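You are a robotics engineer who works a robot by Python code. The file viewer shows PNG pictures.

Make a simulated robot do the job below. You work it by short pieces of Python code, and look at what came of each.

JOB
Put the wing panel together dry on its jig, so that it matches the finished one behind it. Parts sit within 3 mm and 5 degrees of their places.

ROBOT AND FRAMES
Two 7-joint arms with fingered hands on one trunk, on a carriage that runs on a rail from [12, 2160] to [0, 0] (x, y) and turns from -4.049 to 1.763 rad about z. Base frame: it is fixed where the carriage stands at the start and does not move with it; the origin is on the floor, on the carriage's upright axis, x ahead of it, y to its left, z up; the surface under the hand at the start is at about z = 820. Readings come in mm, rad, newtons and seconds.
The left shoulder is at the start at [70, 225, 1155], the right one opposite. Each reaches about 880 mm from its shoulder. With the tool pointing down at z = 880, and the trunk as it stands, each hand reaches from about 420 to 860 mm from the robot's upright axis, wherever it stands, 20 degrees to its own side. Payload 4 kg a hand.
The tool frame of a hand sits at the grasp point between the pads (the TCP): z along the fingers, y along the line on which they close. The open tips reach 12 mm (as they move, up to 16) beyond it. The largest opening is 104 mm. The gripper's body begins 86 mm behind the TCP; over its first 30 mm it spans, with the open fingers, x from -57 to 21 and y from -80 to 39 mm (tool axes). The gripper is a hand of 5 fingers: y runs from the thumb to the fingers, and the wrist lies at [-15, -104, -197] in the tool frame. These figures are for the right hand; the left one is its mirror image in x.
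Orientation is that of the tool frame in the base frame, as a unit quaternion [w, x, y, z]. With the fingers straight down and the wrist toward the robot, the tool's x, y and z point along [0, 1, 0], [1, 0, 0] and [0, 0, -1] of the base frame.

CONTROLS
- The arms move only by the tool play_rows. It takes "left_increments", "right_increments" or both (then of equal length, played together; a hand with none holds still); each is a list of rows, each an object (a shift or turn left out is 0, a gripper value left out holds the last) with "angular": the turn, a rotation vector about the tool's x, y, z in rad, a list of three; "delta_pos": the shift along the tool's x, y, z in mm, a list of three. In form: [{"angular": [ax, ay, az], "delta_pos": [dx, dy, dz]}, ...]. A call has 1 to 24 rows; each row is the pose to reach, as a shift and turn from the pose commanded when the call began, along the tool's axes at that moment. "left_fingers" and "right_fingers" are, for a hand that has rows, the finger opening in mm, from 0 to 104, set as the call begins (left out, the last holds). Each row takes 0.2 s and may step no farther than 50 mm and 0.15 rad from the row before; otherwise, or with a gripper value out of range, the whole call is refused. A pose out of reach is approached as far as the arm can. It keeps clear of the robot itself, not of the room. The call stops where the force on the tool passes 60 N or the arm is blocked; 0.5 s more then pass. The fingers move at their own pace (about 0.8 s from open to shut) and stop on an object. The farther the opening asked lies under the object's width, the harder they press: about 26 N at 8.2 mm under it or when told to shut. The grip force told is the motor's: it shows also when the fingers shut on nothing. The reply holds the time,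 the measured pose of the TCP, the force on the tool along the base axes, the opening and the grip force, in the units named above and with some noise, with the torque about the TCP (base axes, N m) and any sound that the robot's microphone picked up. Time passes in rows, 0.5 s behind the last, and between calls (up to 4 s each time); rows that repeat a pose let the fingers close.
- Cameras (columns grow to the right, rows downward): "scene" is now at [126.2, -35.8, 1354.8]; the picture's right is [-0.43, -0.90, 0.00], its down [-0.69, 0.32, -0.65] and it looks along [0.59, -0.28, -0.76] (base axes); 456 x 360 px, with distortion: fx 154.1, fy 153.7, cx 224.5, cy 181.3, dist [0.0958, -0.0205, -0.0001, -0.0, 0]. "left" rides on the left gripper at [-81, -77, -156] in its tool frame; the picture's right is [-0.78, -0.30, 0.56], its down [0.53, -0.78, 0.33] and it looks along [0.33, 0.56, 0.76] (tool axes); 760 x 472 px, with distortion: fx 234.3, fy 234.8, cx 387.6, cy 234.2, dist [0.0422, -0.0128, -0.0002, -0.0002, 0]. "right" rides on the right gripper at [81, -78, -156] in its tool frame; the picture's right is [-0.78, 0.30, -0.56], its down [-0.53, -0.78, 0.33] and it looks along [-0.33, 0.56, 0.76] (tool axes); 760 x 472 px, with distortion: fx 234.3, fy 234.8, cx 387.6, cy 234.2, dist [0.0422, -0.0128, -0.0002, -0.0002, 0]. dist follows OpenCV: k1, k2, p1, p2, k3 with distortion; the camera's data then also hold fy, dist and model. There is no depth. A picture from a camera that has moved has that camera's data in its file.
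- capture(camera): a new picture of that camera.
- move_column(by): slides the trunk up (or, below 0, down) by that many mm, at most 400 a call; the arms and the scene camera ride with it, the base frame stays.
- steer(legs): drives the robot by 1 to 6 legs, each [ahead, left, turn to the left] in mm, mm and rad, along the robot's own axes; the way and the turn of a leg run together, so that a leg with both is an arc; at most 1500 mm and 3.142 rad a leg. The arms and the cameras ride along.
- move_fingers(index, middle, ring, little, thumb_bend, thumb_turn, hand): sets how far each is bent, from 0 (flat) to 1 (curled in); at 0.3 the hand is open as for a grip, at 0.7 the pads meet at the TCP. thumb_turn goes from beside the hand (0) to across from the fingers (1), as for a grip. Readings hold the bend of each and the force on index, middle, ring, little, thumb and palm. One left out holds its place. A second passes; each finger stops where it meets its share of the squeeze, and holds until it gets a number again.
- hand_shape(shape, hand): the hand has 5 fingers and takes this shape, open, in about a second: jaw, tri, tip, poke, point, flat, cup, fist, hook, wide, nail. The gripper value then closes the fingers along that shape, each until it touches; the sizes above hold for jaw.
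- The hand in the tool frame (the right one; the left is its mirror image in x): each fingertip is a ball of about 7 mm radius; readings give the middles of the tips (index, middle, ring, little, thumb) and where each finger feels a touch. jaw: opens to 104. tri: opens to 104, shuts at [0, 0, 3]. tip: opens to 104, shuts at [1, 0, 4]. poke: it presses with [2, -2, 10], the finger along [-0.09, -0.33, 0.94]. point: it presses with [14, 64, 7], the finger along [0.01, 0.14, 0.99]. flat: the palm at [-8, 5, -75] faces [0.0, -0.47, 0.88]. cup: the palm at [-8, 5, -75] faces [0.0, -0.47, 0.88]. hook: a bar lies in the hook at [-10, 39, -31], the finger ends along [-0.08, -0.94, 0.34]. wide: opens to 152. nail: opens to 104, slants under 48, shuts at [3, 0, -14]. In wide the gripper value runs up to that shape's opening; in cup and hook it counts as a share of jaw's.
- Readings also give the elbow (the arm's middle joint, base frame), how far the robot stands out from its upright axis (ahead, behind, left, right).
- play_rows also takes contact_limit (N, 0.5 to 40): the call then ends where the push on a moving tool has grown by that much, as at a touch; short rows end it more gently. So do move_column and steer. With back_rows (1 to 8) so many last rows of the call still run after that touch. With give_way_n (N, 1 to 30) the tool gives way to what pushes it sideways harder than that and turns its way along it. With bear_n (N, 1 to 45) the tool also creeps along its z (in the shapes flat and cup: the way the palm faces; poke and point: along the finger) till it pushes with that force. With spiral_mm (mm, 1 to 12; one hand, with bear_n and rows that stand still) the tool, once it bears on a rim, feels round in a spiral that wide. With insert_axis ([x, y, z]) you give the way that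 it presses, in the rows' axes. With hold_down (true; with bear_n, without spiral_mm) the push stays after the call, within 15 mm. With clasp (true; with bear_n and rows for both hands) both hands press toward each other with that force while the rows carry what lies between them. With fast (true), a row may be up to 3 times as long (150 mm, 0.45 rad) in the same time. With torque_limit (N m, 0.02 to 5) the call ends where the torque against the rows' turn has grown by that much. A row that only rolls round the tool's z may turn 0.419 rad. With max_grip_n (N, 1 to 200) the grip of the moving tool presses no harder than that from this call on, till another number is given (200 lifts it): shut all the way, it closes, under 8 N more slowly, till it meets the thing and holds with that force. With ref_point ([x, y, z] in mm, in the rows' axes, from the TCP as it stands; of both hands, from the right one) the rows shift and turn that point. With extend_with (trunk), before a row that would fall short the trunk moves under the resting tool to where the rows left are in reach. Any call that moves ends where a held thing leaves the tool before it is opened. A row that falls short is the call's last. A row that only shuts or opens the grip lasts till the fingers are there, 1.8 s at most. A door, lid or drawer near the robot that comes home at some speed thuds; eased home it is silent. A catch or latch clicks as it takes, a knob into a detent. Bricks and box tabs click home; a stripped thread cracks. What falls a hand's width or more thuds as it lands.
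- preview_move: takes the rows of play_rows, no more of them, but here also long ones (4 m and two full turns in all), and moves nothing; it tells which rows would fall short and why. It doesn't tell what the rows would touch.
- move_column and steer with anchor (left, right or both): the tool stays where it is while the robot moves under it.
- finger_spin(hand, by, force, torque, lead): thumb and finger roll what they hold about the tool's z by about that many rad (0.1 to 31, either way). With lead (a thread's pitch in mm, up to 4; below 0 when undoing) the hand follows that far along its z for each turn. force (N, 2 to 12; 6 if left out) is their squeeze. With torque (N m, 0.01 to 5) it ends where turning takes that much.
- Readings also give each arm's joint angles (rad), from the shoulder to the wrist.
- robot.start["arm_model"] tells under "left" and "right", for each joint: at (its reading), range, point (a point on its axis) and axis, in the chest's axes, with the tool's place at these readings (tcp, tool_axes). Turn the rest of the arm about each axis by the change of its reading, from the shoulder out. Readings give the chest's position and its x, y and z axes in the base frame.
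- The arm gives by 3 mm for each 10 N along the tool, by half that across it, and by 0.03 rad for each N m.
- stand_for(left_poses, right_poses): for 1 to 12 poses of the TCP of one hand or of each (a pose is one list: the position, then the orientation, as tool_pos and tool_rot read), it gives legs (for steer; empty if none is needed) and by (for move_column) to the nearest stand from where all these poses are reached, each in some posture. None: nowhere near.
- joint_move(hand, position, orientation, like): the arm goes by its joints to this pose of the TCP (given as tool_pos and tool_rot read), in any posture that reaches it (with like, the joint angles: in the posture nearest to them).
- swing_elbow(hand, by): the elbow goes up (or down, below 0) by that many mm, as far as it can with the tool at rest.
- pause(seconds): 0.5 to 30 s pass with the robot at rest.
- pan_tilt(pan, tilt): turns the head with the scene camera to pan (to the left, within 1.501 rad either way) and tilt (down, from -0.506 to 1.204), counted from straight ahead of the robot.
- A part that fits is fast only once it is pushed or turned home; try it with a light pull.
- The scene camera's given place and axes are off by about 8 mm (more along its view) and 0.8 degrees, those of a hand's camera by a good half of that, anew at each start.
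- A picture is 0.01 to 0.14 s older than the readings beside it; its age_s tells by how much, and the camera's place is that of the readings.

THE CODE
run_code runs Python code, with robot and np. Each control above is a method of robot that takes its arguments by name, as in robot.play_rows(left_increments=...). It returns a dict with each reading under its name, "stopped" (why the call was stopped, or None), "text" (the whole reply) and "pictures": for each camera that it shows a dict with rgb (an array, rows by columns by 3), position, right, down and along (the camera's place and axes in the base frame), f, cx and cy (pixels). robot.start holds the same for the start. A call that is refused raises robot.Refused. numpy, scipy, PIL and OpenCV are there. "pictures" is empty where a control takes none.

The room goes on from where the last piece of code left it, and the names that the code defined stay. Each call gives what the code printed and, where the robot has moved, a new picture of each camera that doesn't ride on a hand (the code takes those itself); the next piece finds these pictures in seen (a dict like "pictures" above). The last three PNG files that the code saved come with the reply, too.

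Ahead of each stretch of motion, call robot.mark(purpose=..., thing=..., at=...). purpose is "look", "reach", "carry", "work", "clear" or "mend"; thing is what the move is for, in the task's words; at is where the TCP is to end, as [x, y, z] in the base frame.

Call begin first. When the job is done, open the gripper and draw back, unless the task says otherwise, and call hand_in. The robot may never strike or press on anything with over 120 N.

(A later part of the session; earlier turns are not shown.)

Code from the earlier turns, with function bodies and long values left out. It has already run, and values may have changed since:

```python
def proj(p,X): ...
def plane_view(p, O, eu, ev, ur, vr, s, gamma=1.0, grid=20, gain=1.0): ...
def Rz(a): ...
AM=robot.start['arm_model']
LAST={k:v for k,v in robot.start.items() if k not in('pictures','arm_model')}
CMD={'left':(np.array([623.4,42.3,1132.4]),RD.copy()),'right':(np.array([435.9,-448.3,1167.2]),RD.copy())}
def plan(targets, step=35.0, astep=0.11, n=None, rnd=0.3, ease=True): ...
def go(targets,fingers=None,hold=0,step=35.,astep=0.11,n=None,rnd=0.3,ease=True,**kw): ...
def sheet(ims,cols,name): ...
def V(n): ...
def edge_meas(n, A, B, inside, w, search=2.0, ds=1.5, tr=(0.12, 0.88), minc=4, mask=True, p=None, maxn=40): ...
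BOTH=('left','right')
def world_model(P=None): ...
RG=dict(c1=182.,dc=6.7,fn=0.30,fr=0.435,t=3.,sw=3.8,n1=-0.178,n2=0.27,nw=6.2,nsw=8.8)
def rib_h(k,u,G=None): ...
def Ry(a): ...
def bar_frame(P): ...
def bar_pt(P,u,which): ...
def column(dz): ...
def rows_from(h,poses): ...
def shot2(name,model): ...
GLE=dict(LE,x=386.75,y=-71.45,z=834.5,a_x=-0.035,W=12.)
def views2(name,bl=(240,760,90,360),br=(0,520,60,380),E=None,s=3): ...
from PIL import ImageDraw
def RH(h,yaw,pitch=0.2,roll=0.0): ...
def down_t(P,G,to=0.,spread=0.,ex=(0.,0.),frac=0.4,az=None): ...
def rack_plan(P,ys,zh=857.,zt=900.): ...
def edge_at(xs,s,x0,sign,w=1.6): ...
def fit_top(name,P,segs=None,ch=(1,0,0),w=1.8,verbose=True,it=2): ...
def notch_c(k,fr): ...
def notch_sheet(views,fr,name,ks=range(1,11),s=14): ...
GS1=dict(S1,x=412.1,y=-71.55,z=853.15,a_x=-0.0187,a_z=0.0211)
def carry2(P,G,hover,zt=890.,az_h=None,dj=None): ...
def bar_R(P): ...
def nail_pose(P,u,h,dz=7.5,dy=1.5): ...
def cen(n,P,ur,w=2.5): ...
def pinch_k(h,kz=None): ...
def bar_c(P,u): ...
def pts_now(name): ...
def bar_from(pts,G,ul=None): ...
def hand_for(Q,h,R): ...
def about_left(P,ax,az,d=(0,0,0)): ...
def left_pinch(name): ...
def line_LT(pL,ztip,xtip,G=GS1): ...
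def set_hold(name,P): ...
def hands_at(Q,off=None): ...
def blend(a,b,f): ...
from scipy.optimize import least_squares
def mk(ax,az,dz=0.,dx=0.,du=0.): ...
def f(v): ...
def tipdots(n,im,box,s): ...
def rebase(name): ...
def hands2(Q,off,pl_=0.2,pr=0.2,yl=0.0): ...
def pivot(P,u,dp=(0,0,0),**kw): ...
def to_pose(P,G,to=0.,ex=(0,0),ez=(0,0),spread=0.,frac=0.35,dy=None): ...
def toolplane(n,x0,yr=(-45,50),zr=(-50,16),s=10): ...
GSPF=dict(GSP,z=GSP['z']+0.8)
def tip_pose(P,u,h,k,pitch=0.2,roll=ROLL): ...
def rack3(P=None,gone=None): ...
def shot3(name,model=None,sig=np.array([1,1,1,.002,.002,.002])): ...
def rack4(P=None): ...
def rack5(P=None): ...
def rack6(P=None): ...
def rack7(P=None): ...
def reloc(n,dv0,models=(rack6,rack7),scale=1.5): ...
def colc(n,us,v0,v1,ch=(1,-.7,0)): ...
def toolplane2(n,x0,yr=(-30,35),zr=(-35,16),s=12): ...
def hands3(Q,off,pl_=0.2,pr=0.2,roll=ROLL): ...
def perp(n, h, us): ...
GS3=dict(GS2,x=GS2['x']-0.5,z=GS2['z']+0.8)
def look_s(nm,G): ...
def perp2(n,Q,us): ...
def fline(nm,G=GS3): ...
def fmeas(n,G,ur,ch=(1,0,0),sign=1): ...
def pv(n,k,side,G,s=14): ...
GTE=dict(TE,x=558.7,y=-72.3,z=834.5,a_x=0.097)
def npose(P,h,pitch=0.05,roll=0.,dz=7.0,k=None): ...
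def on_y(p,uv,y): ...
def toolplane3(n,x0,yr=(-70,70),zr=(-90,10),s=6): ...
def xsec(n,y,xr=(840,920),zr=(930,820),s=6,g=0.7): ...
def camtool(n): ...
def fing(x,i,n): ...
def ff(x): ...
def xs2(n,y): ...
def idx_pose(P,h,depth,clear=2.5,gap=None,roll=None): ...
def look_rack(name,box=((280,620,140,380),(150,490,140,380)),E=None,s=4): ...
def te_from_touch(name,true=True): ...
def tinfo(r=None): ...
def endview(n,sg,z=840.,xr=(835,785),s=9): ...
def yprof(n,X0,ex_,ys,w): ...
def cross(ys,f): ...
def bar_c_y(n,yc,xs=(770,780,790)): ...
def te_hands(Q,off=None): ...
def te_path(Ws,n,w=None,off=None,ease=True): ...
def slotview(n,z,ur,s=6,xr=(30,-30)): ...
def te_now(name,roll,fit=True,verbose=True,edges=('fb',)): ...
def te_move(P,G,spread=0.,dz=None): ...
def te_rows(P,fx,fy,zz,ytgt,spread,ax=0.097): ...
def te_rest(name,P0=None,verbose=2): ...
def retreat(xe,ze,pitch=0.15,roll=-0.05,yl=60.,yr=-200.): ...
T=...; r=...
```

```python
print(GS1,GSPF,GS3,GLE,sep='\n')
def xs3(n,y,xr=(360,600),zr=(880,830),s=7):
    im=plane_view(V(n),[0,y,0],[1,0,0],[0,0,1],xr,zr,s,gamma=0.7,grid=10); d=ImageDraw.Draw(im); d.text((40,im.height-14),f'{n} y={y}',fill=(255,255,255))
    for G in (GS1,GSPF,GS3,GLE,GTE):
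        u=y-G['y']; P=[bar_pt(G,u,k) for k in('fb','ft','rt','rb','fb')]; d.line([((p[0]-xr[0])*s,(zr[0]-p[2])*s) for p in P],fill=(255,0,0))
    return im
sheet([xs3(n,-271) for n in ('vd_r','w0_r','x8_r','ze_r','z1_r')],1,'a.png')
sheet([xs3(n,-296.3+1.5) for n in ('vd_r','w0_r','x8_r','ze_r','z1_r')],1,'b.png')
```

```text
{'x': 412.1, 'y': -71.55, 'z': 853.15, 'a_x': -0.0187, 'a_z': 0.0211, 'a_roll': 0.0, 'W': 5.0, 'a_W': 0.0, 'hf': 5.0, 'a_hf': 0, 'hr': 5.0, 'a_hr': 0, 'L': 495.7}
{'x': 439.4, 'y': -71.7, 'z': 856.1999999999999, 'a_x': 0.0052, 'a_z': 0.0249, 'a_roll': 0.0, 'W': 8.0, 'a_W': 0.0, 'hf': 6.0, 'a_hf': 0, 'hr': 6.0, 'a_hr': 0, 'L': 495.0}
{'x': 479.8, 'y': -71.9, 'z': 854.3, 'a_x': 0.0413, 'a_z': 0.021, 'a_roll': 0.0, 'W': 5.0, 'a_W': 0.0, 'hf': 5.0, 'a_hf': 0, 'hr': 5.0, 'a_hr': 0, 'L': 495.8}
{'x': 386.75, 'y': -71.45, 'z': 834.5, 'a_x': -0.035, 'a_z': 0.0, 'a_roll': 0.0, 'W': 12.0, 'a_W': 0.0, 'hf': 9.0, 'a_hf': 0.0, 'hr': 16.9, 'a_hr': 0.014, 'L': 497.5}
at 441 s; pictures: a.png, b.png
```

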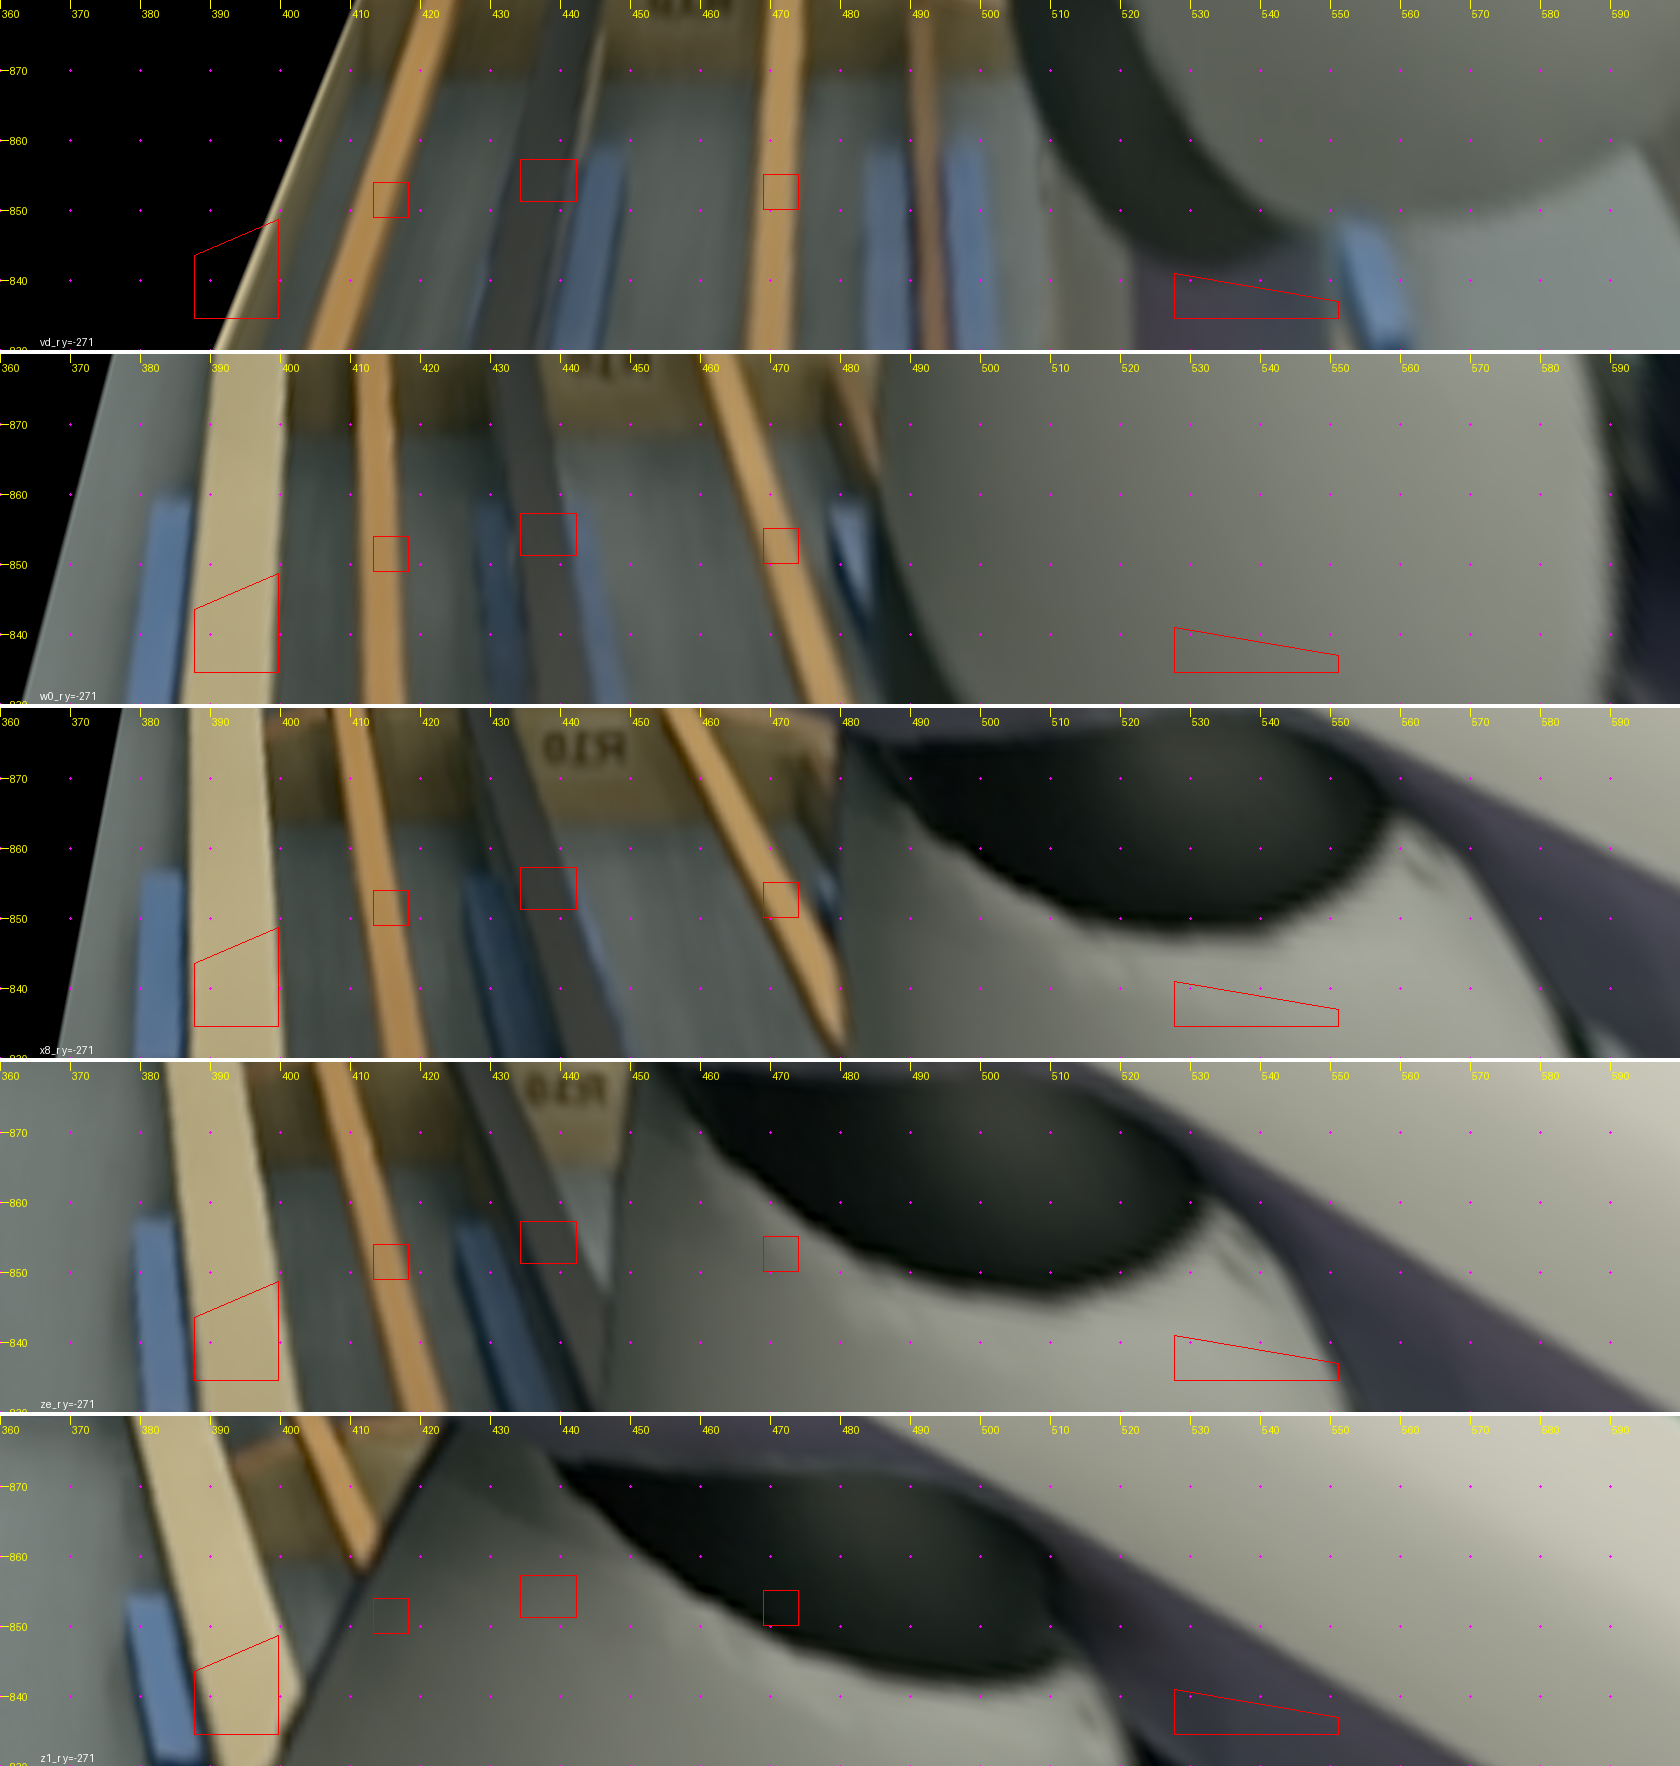

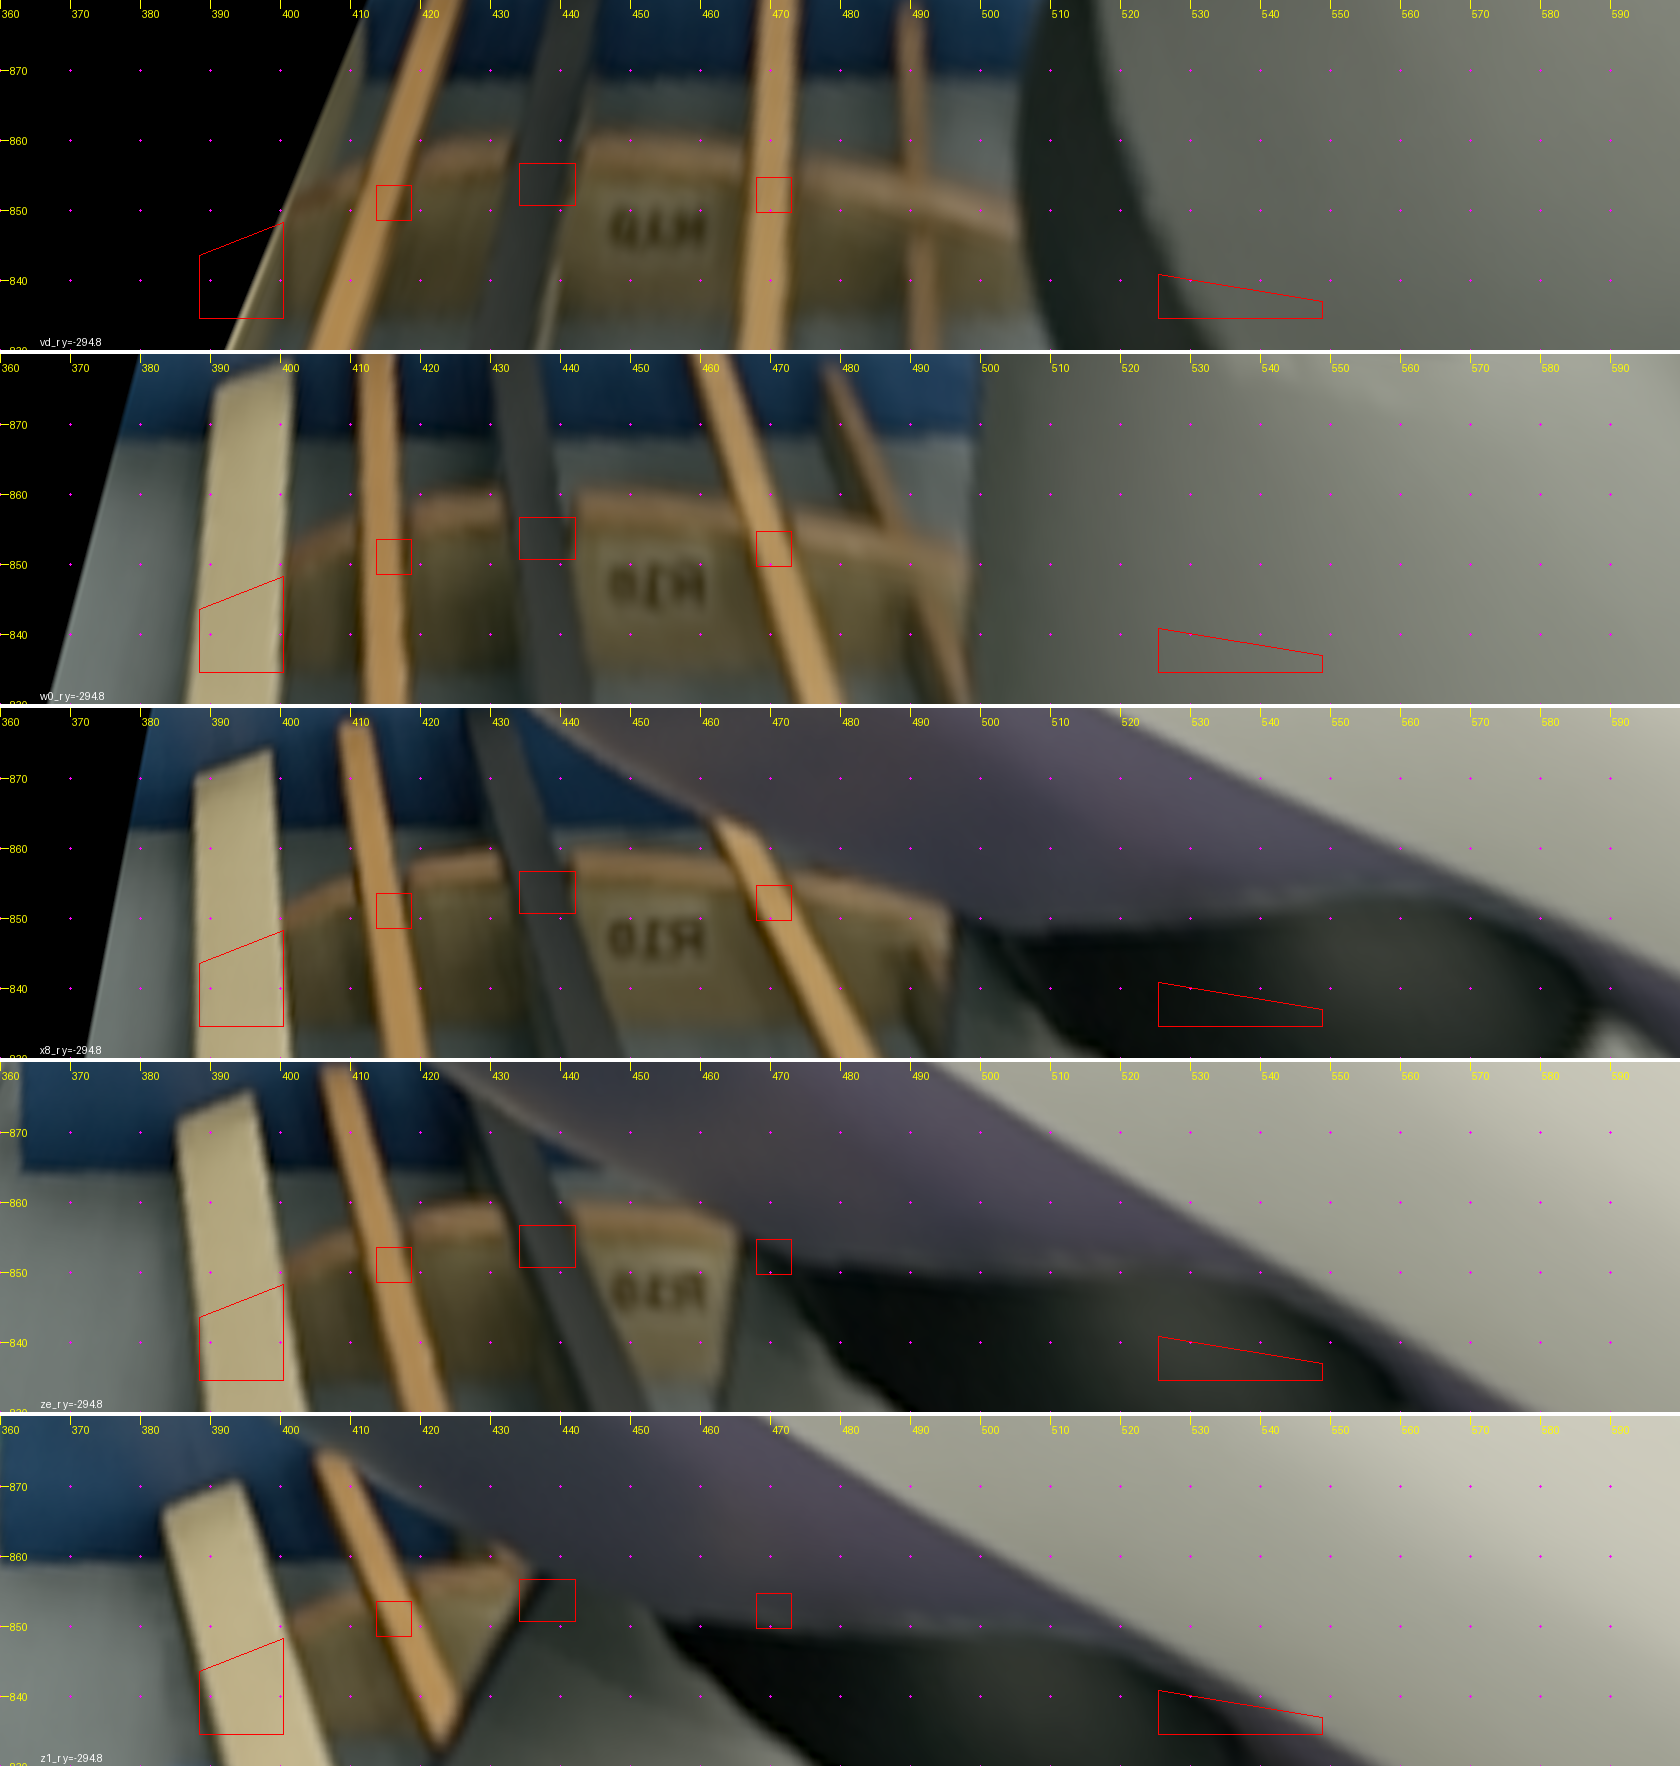

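```python
def fin_T(x):
    R=Rz(x[4])@Ry(-x[3])@Rz(x[5]); return R,np.array(x[:3])-R@np.array([439.4,-72,834.5])
def fin_view(n,x):
    R,t=fin_T(x); p=dict(V(n)); p['position']=R.T@(p['position']-t)
    for k in('right','down','along'): p[k]=R.T@p[k]
    return p
# rib / bar crossings picked in w1 and v0 pictures
def cross_pt(G,k,zoff=0):
    y=153.7-50*(k-1); y-=0.0052*(G['x']-439.4); u=y-G['y']; return (bar_pt(G,u,'ft')+bar_pt(G,u,'rt'))/2
def te_pt(k):
    y=153.7-50*(k-1)-0.6; return bar_pt(GTE,(y-GTE['y'])/0.995,'ft')
OB=[('w1_l',te_pt(2),(298,138)),('w1_l',te_pt(3),(337.5,107.5)),('w1_l',te_pt(4),(380,76)),('w1_l',te_pt(5),(428,39.5)),
    ('w1_l',cross_pt(GS3,3),(383,170)),('w1_l',cross_pt(GS3,4),(423.5,144)),('w1_l',cross_pt(GS3,5),(470.5,110)),('w1_l',cross_pt(GS3,6),(526,71)),('w1_l',cross_pt(GS3,7),(586,33)),
    ('w1_l',cross_pt(GS1,3),(418,225)),('w1_l',cross_pt(GS1,4),(456,200)),('w1_l',cross_pt(GS1,5),(499,172)),('w1_l',cross_pt(GS1,6),(547,139)),('w1_l',cross_pt(GS1,7),(603,101)),
    ('w1_r',te_pt(6),(340,30)),('w1_r',te_pt(7),(385,79)),('w1_r',te_pt(8),(423,121)),('w1_r',te_pt(9),(456,155)),
    ('w1_r',cross_pt(GS3,5),(241,58)),('w1_r',cross_pt(GS3,6),(300,102)),('w1_r',cross_pt(GS3,7),(349,141)),('w1_r',cross_pt(GS3,8),(387,172)),
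    ('w1_r',cross_pt(GS1,3),(78,58)),('w1_r',cross_pt(GS1,4),(151,97)),('w1_r',cross_pt(GS1,5),(215,134)),('w1_r',cross_pt(GS1,6),(269,164)),('w1_r',cross_pt(GS1,7),(315,190))]
f=lambda x: np.concatenate([proj(fin_view(n,x),X)-np.array(uv) for n,X,uv in OB])
s=least_squares(f,[920,-73,903,1.0,-0.005,0],loss='soft_l1'); FX=s.x; print(FX.round(3),np.abs(f(FX)).mean()); print(f(FX).reshape(-1,2).round(1).T)
def topv(p,z,yr=(190,-335),xr=(600,360),s=3.4,t=''):
    im=plane_view(p,[0,0,z],[0,1,0],[1,0,0],yr,xr,s,gamma=0.75,grid=20); ImageDraw.Draw(im).text((40,im.height-14),t,fill=(255,255,255)); return im
def join(a,b,f=0.5):
    o=a.copy(); w=int(a.width*f); o.paste(b.crop((w,0,b.width,b.height)),(w,0)); return o
sheet([join(topv(V('vd_l'),850,t='mine'),topv(V('vd_r'),850)),join(topv(fin_view('w1_l',FX),850,t='finished'),topv(fin_view('w1_r',FX),850))],1,'a.png')
```

```text
[912.443 -73.501 911.838   0.996  -0.012   0.011] 1.7204680689003788
[[-4.  -5.6 -5.6 -5.2 -4.7 -3.9 -3.8 -4.7 -1.3  0.1 -0.3 -0.5  0.9  2.  -0.6 -0.4 -0.4 -0.6  1.2 -0.4 -1.5  1.2  1.2  0.1 -0.2  0.4  1.1]
 [-0.4  1.4  0.1 -1.2  3.9  0.4  0.4 -0.1 -7.8  0.8  0.4 -0.5 -0.8 -1.4  0.8  0.8 -0.3  0.5  1.1  2.7  1.7  2.8 -3.2  0.1  0.6  2.7  4.2]]
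at 441 s; pictures: a.png
```

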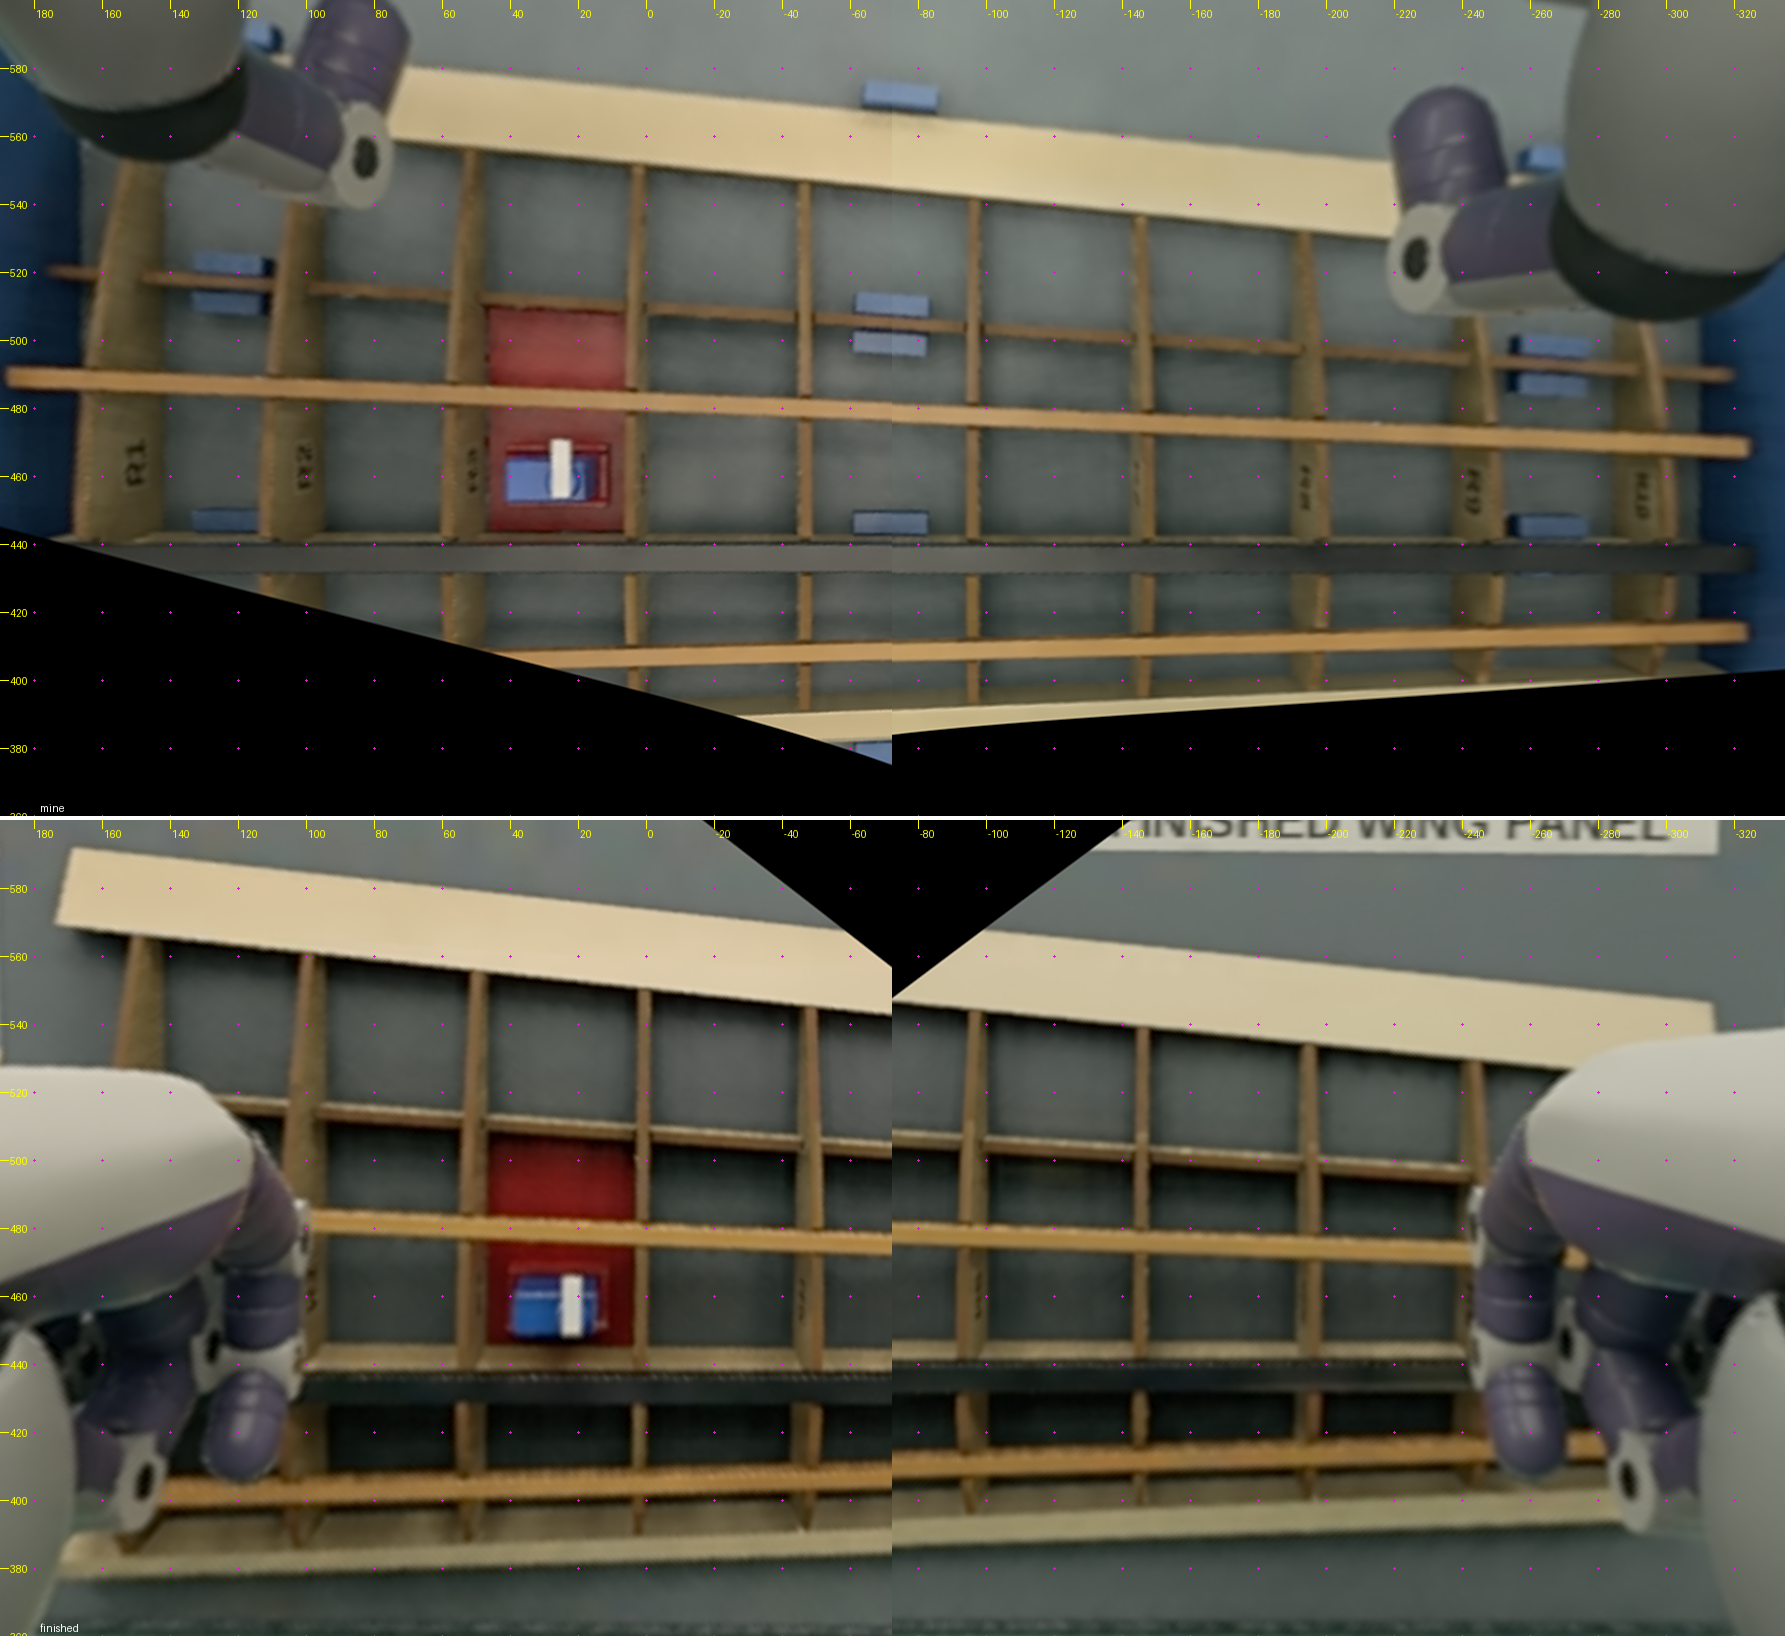

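```python
def nominal_edges():
    E={}
    for nm,G,w in (('s1',GS1,(1,-0.3,-0.6)),('s3',GS3,(1,-0.3,-0.6)),('te',dict(GTE,W=23.7,x=558.3),(1,0,-0.3))):
        for k in range(1,10):
            y0=153.7-50*(k-1)-8; y1=y0-34; u0,u1=y0-G['y'],y1-G['y']; ex_=bar_frame(G)[1]
            E[f'{nm}f{k}']=(bar_pt(G,u0,'ft'),bar_pt(G,u1,'ft'),ex_,w,1.6,None); E[f'{nm}r{k}']=(bar_pt(G,u0,'rt'),bar_pt(G,u1,'rt'),-ex_,w,1.6,None)
    return E
def xs4(p,k,side,t,xr=(365,605),zr=(875,830),s=7.5):
    y=153.7-50*(k-1)+side*1.5
    im=plane_view(p,[0,y+0.0052*439.4,0],[1,-0.0052,0],[0,0,1],xr,zr,s,gamma=0.65,grid=10); d=ImageDraw.Draw(im); d.text((40,im.height-14),f'{t} R{k}',fill=(255,255,255))
    for G in (GS1,GSPF,GS3,GLE,GTE):
        u=y-G['y']; P=[bar_pt(G,u,kk) for kk in('fb','ft','rt','rb','fb')]; d.line([((q[0]-xr[0])*s,(zr[0]-q[2])*s) for q in P],fill=(255,0,0))
    return im
FV={}
for n in ('w1_l','w1_r'):
    ob=[o for o in OB if o[0]==n]; g=lambda x: np.r_[np.concatenate([proj(fin_view(n,x),X)-np.array(uv) for _,X,uv in ob]),(x-FX)/np.array([3,3,3,.01,.005,.005])]
    s=least_squares(g,FX,loss='soft_l1'); FV[n]=s.x; print(n,s.x.round(3),np.abs(g(s.x)[:-6]).mean().round(2))
def bay(p,z,t): return topv(p,z,yr=(60,-5),xr=(515,430),s=7,t=t)
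sheet([bay(V('vd_l'),864,'vd_l'),bay(V('w0_l'),864,'w0_l'),bay(V('w0_r'),864,'w0_r'),bay(fin_view('w1_l',FV['w1_l']),864,'fin w1_l'),
       bay(V('vd_l'),840,'vd_l'),bay(V('w0_l'),840,'w0_l'),bay(V('w0_r'),840,'w0_r'),bay(fin_view('w1_l',FV['w1_l']),840,'fin w1_l')],4,'a.png')
sheet([xs4(V('vd_r'),3,-1,'mine'),xs4(fin_view('w1_r',FV['w1_r']),3,-1,'fin'),xs4(V('vd_l'),8,1,'mine'),xs4(fin_view('w1_l',FV['w1_l']),8,1,'fin')],1,'b.png')
```

```text
w1_l [915.083 -75.988 906.408   1.004  -0.012  -0.001] 1.06
w1_r [912.825 -73.161 912.301   0.995  -0.01    0.012] 1.01
at 441 s; pictures: a.png, b.png
```

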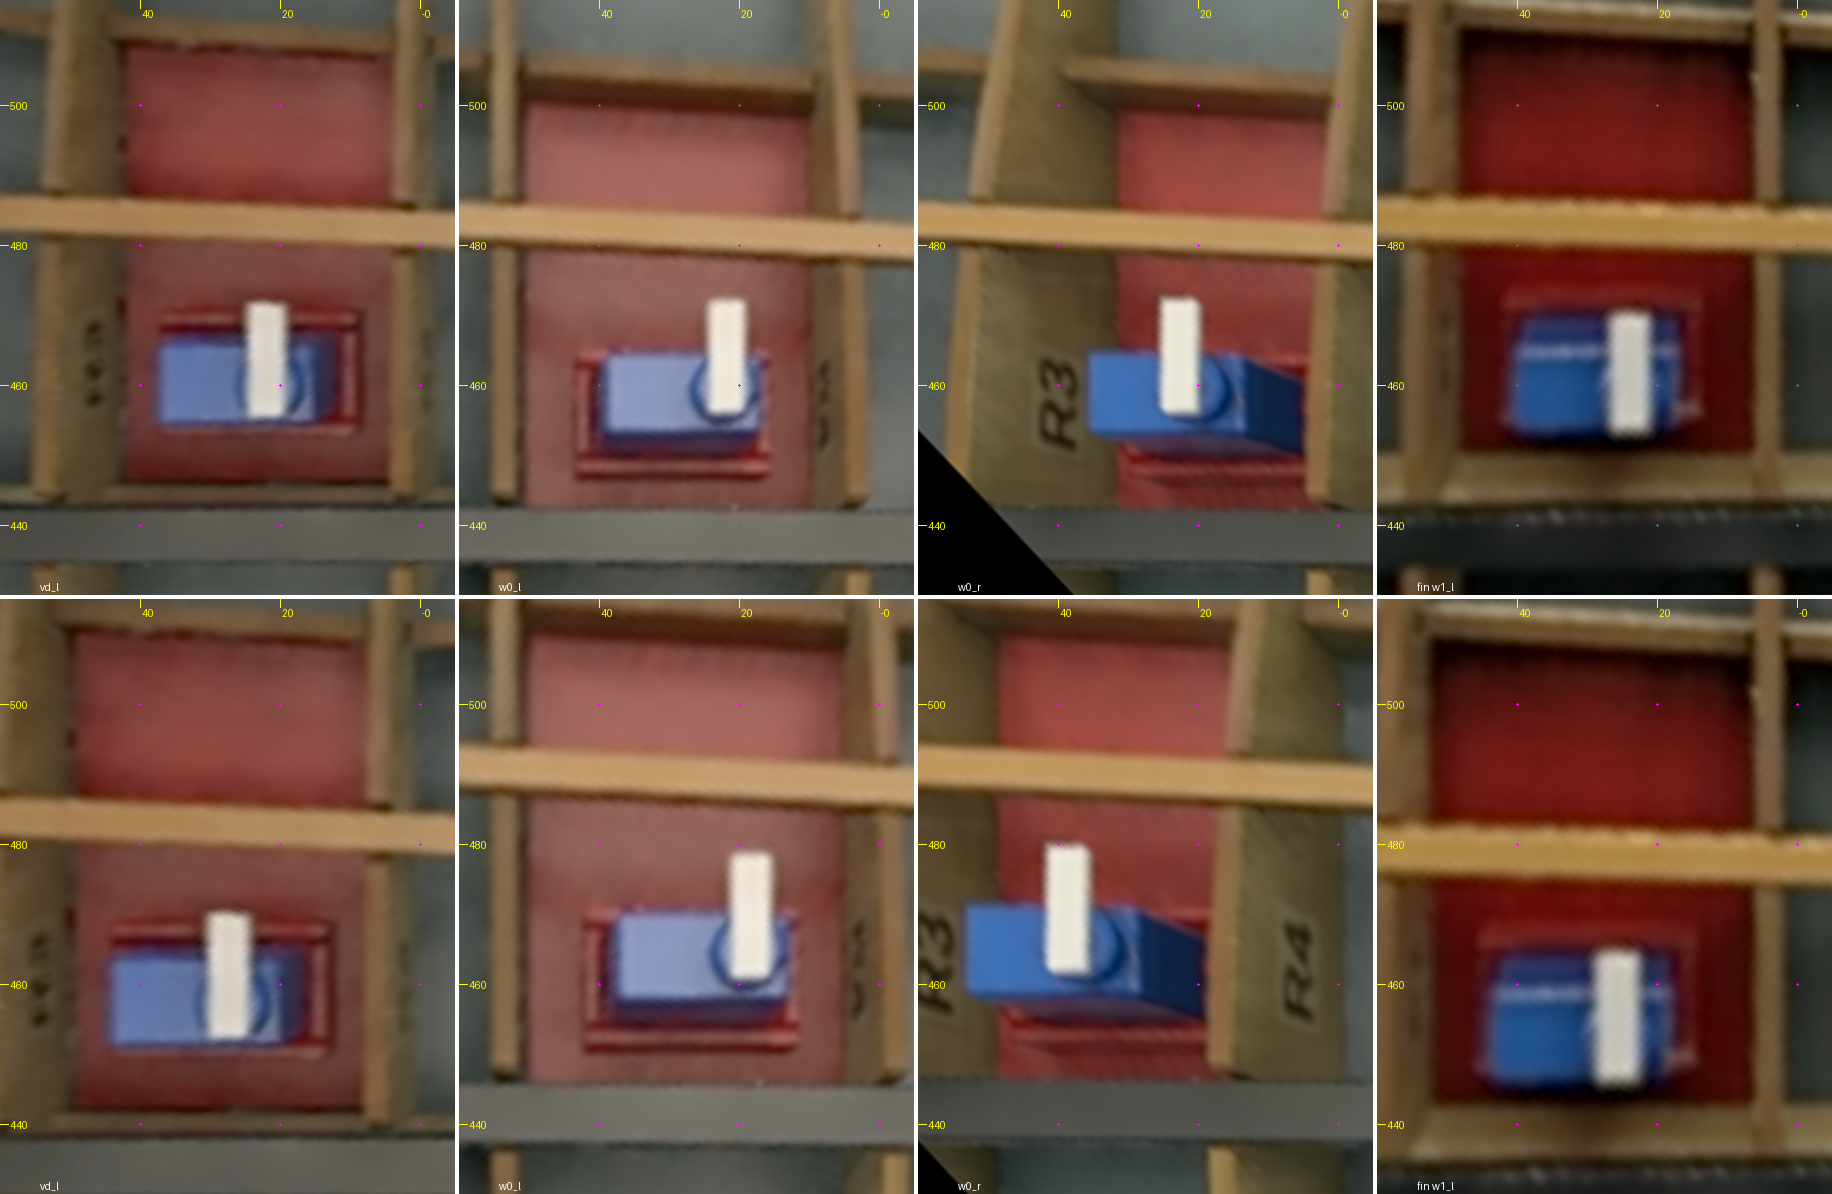

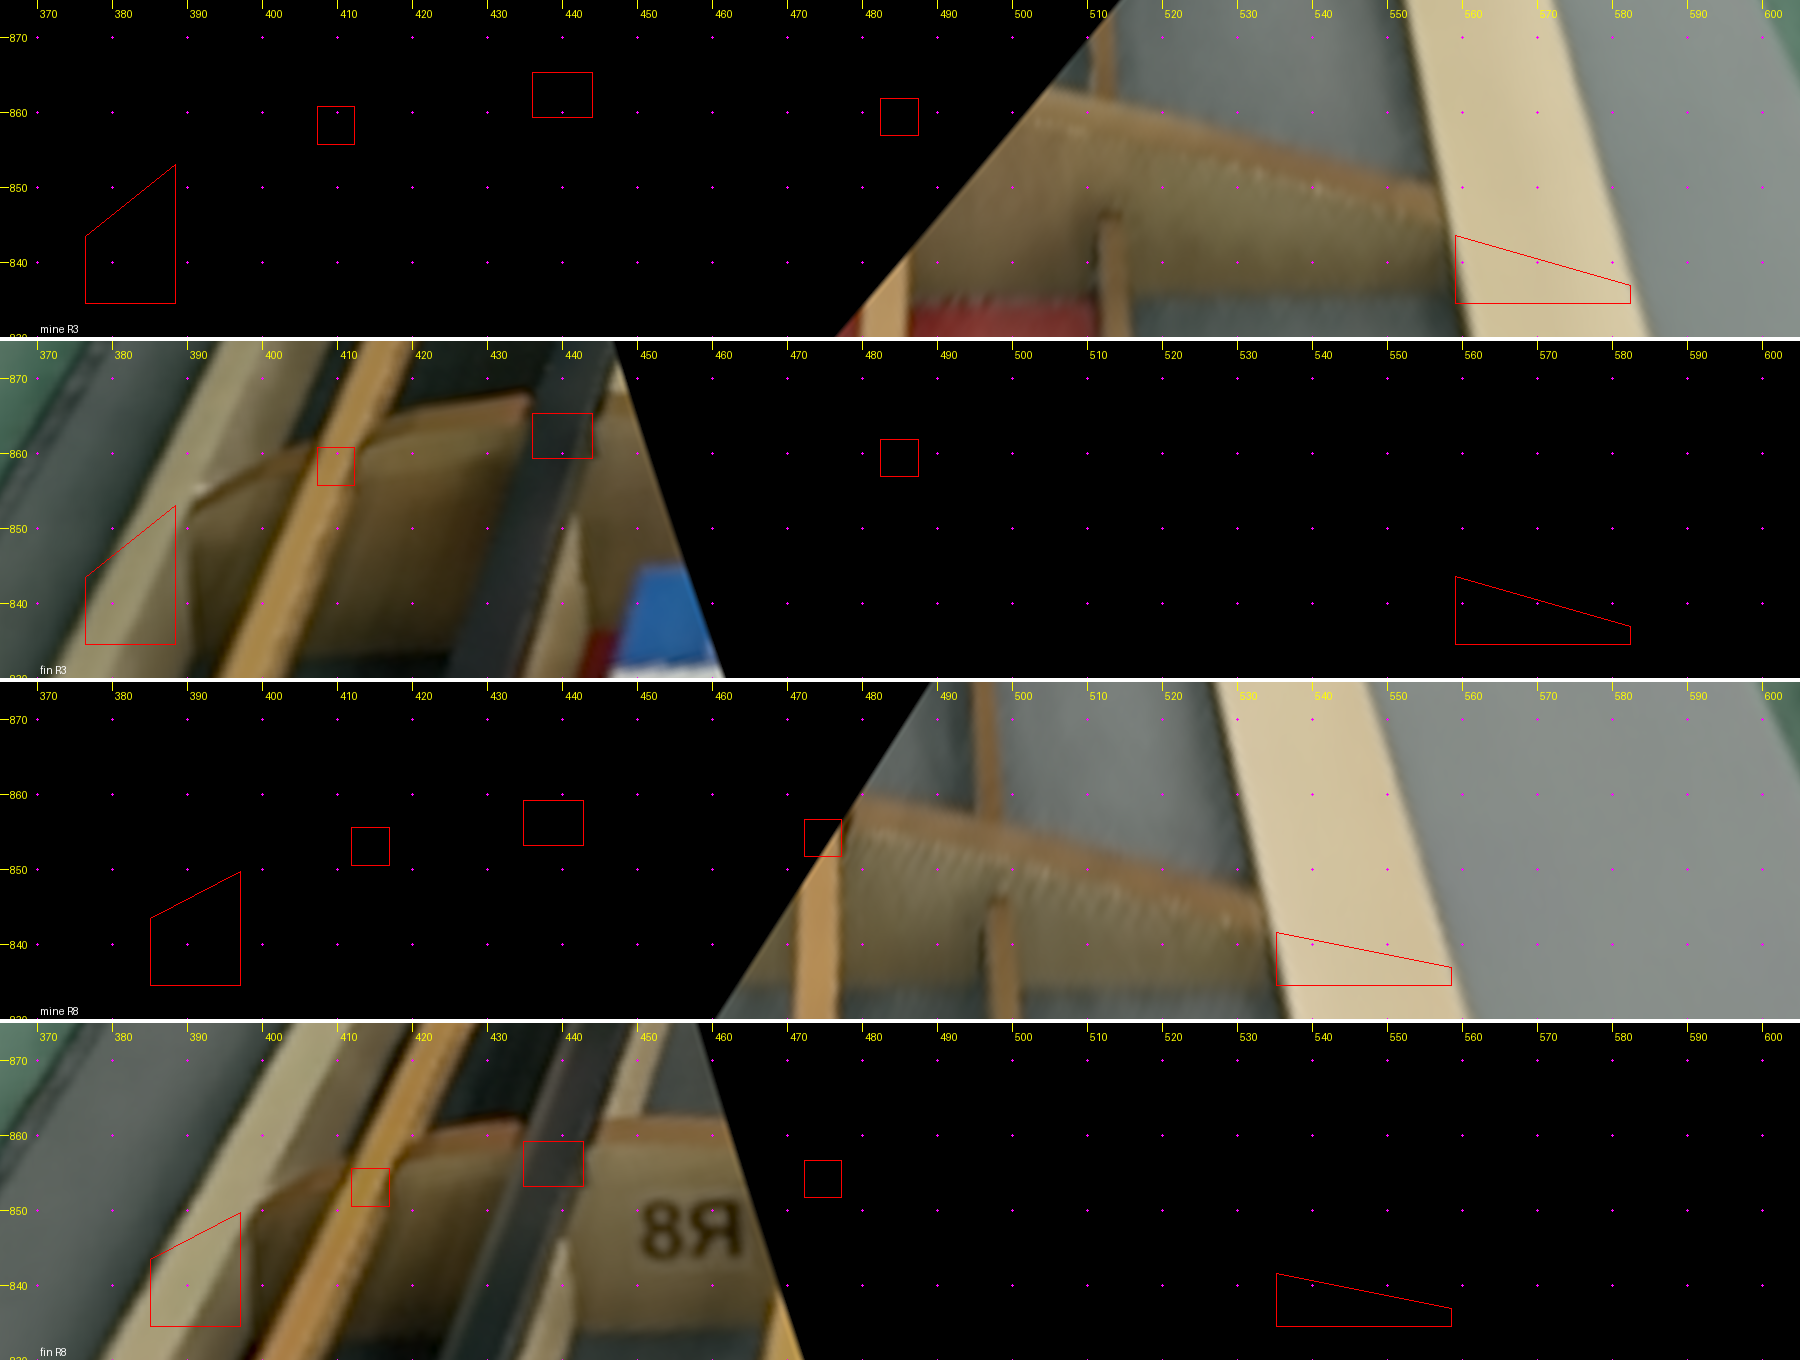

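```python
print(RG)
def rib_check(k,views):
    yk=153.7-50*(k-1); res=[]
    xa,xb=448.,(462. if k>7 else 468.)
    if k in (3,4): xa,xb=523.,545.
    yx=lambda x: yk-0.0052*(x-439.4); zt=lambda x: 834.5+rib_h(k,x-439.4)
    for n in views:
        p=V(n); side=np.sign(p['position'][1]-yk); lat=abs(p['position'][1]-yk)
        # far top edge (silhouette against the grey board) and near bottom edge
        for nm,dy,z,ins in (('top',-side*1.6,zt,[0,side,0]),('bot',side*1.6,lambda x:834.5,[0,-side,0.3])):
            if nm=='bot' and lat<45: continue
            A=np.array([xa,yx(xa)+dy,z(xa)]);B=np.array([xb,yx(xb)+dy,z(xb)])
            m=edge_meas(n,A,B,ins,(1,0,-1),2.5,minc=3)
            if m is None or len(m['t'])<3: continue
            X=A+(B-A)*m['t'][:,None]; g=((proj(p,X+[0,0.5,0])-proj(p,X))*m['N']).sum(1)/0.5
            res.append((nm,n,round(float(np.median(m['off']/g)),1),round(float(side*lat/(p['position'][2]-845)),2)))
    return res
for k in range(1,11):
    R_=rib_check(k,['vd_l','vd_r','w0_l','w0_r','x8_l','x8_r'])
    print(k,'top',[(n,v,t) for nm,n,v,t in R_ if nm=='top'],'\n   bot',[(n,v,t) for nm,n,v,t in R_ if nm=='bot'])
```

```text
{'c1': 182.3160643048302, 'dc': 6.680373563591087, 'fn': 0.3, 'fr': 0.435, 't': 3.031048678848512, 'sw': 3.8, 'n1': -0.178, 'n2': 0.27, 'nw': 6.2, 'nsw': 8.8, 'h0': 0.10884183677815865, 'h0.05': 0.13472005383730346, 'h0.1': 0.14870591273558678, 'h0.15': 0.16091513653504372, 'h0.21': 0.17153942581755768, 'h0.27': 0.17205377044806028, 'h0.335': 0.17438319335402333, 'h0.43': 0.1735434830113623, 'h0.54': 0.15919226837684167, 'h0.6': 0.1527874538201069, 'h0.7': 0.13405481572964073, 'h0.8': 0.11101639047984078, 'h0.9': 0.08372360995771752, 'h1.0': 0.05366315275357239, 'g': -0.0009483763718341463}
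1 top [('vd_l', 0.9, -0.69), ('w0_l', 0.6, -0.4), ('x8_l', 0.6, -0.4)] 
   bot [('vd_l', 0.4, -0.69), ('w0_l', 0.3, -0.4), ('x8_l', 0.5, -0.4)]
2 top [('vd_l', 0.4, -0.51), ('w0_l', 0.3, -0.2), ('x8_l', 0.4, -0.13)] 
   bot [('vd_l', 0.3, -0.51), ('w0_l', 0.2, -0.2)]
3 top [('vd_l', 0.5, -0.33), ('vd_r', 0.7, -0.61), ('w0_l', 0.4, 0.0), ('w0_r', 0.8, -0.75), ('x8_l', 0.8, 0.13), ('x8_r', 0.8, -0.96)] 
   bot [('vd_l', 0.7, -0.33), ('vd_r', 0.8, -0.61), ('w0_r', 1.1, -0.75), ('x8_r', 0.9, -0.96)]
4 top [('vd_l', 0.2, -0.14), ('vd_r', 0.2, -0.41), ('w0_l', 0.1, 0.21), ('w0_r', 0.4, -0.53), ('x8_l', 0.3, 0.4), ('x8_r', 0.3, -0.69)] 
   bot [('vd_r', 0.5, -0.41), ('w0_l', -0.0, 0.21), ('w0_r', 0.7, -0.53), ('x8_l', 0.1, 0.4), ('x8_r', 0.5, -0.69)]
5 top [('vd_l', -0.1, 0.04), ('vd_r', 0.2, -0.22), ('w0_l', -0.4, 0.41), ('w0_r', 0.5, -0.32), ('x8_l', -0.5, 0.66), ('x8_r', 0.4, -0.43)] 
   bot [('vd_r', 0.3, -0.22), ('w0_l', -0.3, 0.41), ('w0_r', 0.5, -0.32), ('x8_l', -0.2, 0.66), ('x8_r', 0.4, -0.43)]
6 top [('vd_l', -0.1, 0.22), ('vd_r', 0.2, -0.03), ('w0_l', -0.5, 0.61), ('w0_r', 0.5, -0.11), ('x8_l', -0.7, 0.93), ('x8_r', 0.3, -0.17)] 
   bot [('vd_l', -0.0, 0.22), ('w0_l', -0.2, 0.61), ('x8_l', -0.1, 0.93)]
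7 top [('vd_l', -0.3, 0.41), ('vd_r', 0.0, 0.16), ('w0_l', -0.6, 0.82), ('w0_r', 0.3, 0.1), ('x8_r', 0.1, 0.09)] 
   bot [('vd_l', -0.2, 0.41), ('w0_l', -0.3, 0.82)]
8 top [('vd_r', -0.1, 0.35), ('w0_r', 0.1, 0.31)] 
   bot [('vd_r', 0.1, 0.35), ('w0_r', 0.3, 0.31), ('x8_r', 0.3, 0.35)]
9 top [('vd_r', -0.3, 0.54), ('w0_r', -0.1, 0.52), ('x8_r', -0.2, 0.61)] 
   bot [('vd_r', -0.1, 0.54), ('w0_r', 0.1, 0.52), ('x8_r', 0.0, 0.61)]
10 top [('vd_r', -0.9, 0.73), ('w0_r', -0.8, 0.74), ('x8_r', -0.8, 0.87)] 
   bot [('vd_r', -0.3, 0.73), ('w0_r', -0.0, 0.74), ('x8_r', -0.0, 0.87)]
at 441 s; pictures: none, as the robot has not moved
```

```python
for xe,ze,yl,yr,pit,rol in ((400,940,250,-390,0.15,0.0),(390,940,260,-400,0.15,0.05),(410,945,250,-390,0.15,0.0),(380,935,270,-410,0.1,0.1)):
    T={h:[(np.array([xe,yl if h=='left' else yr,ze]),RH(h,0,pit,rol))] for h in BOTH}
    PL=plan(T,step=32); r=robot.preview_move(**{h+'_increments':rows_from(h,v) for h,v in PL.items()}); print(xe,len(PL['left']),r['text'].split('left fingertips')[0])
```

```text
400 12 every row is in reach

390 13 every row is in reach

410 12 every row is in reach

380 13 every row is in reach
at 441 s; pictures: scene
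```

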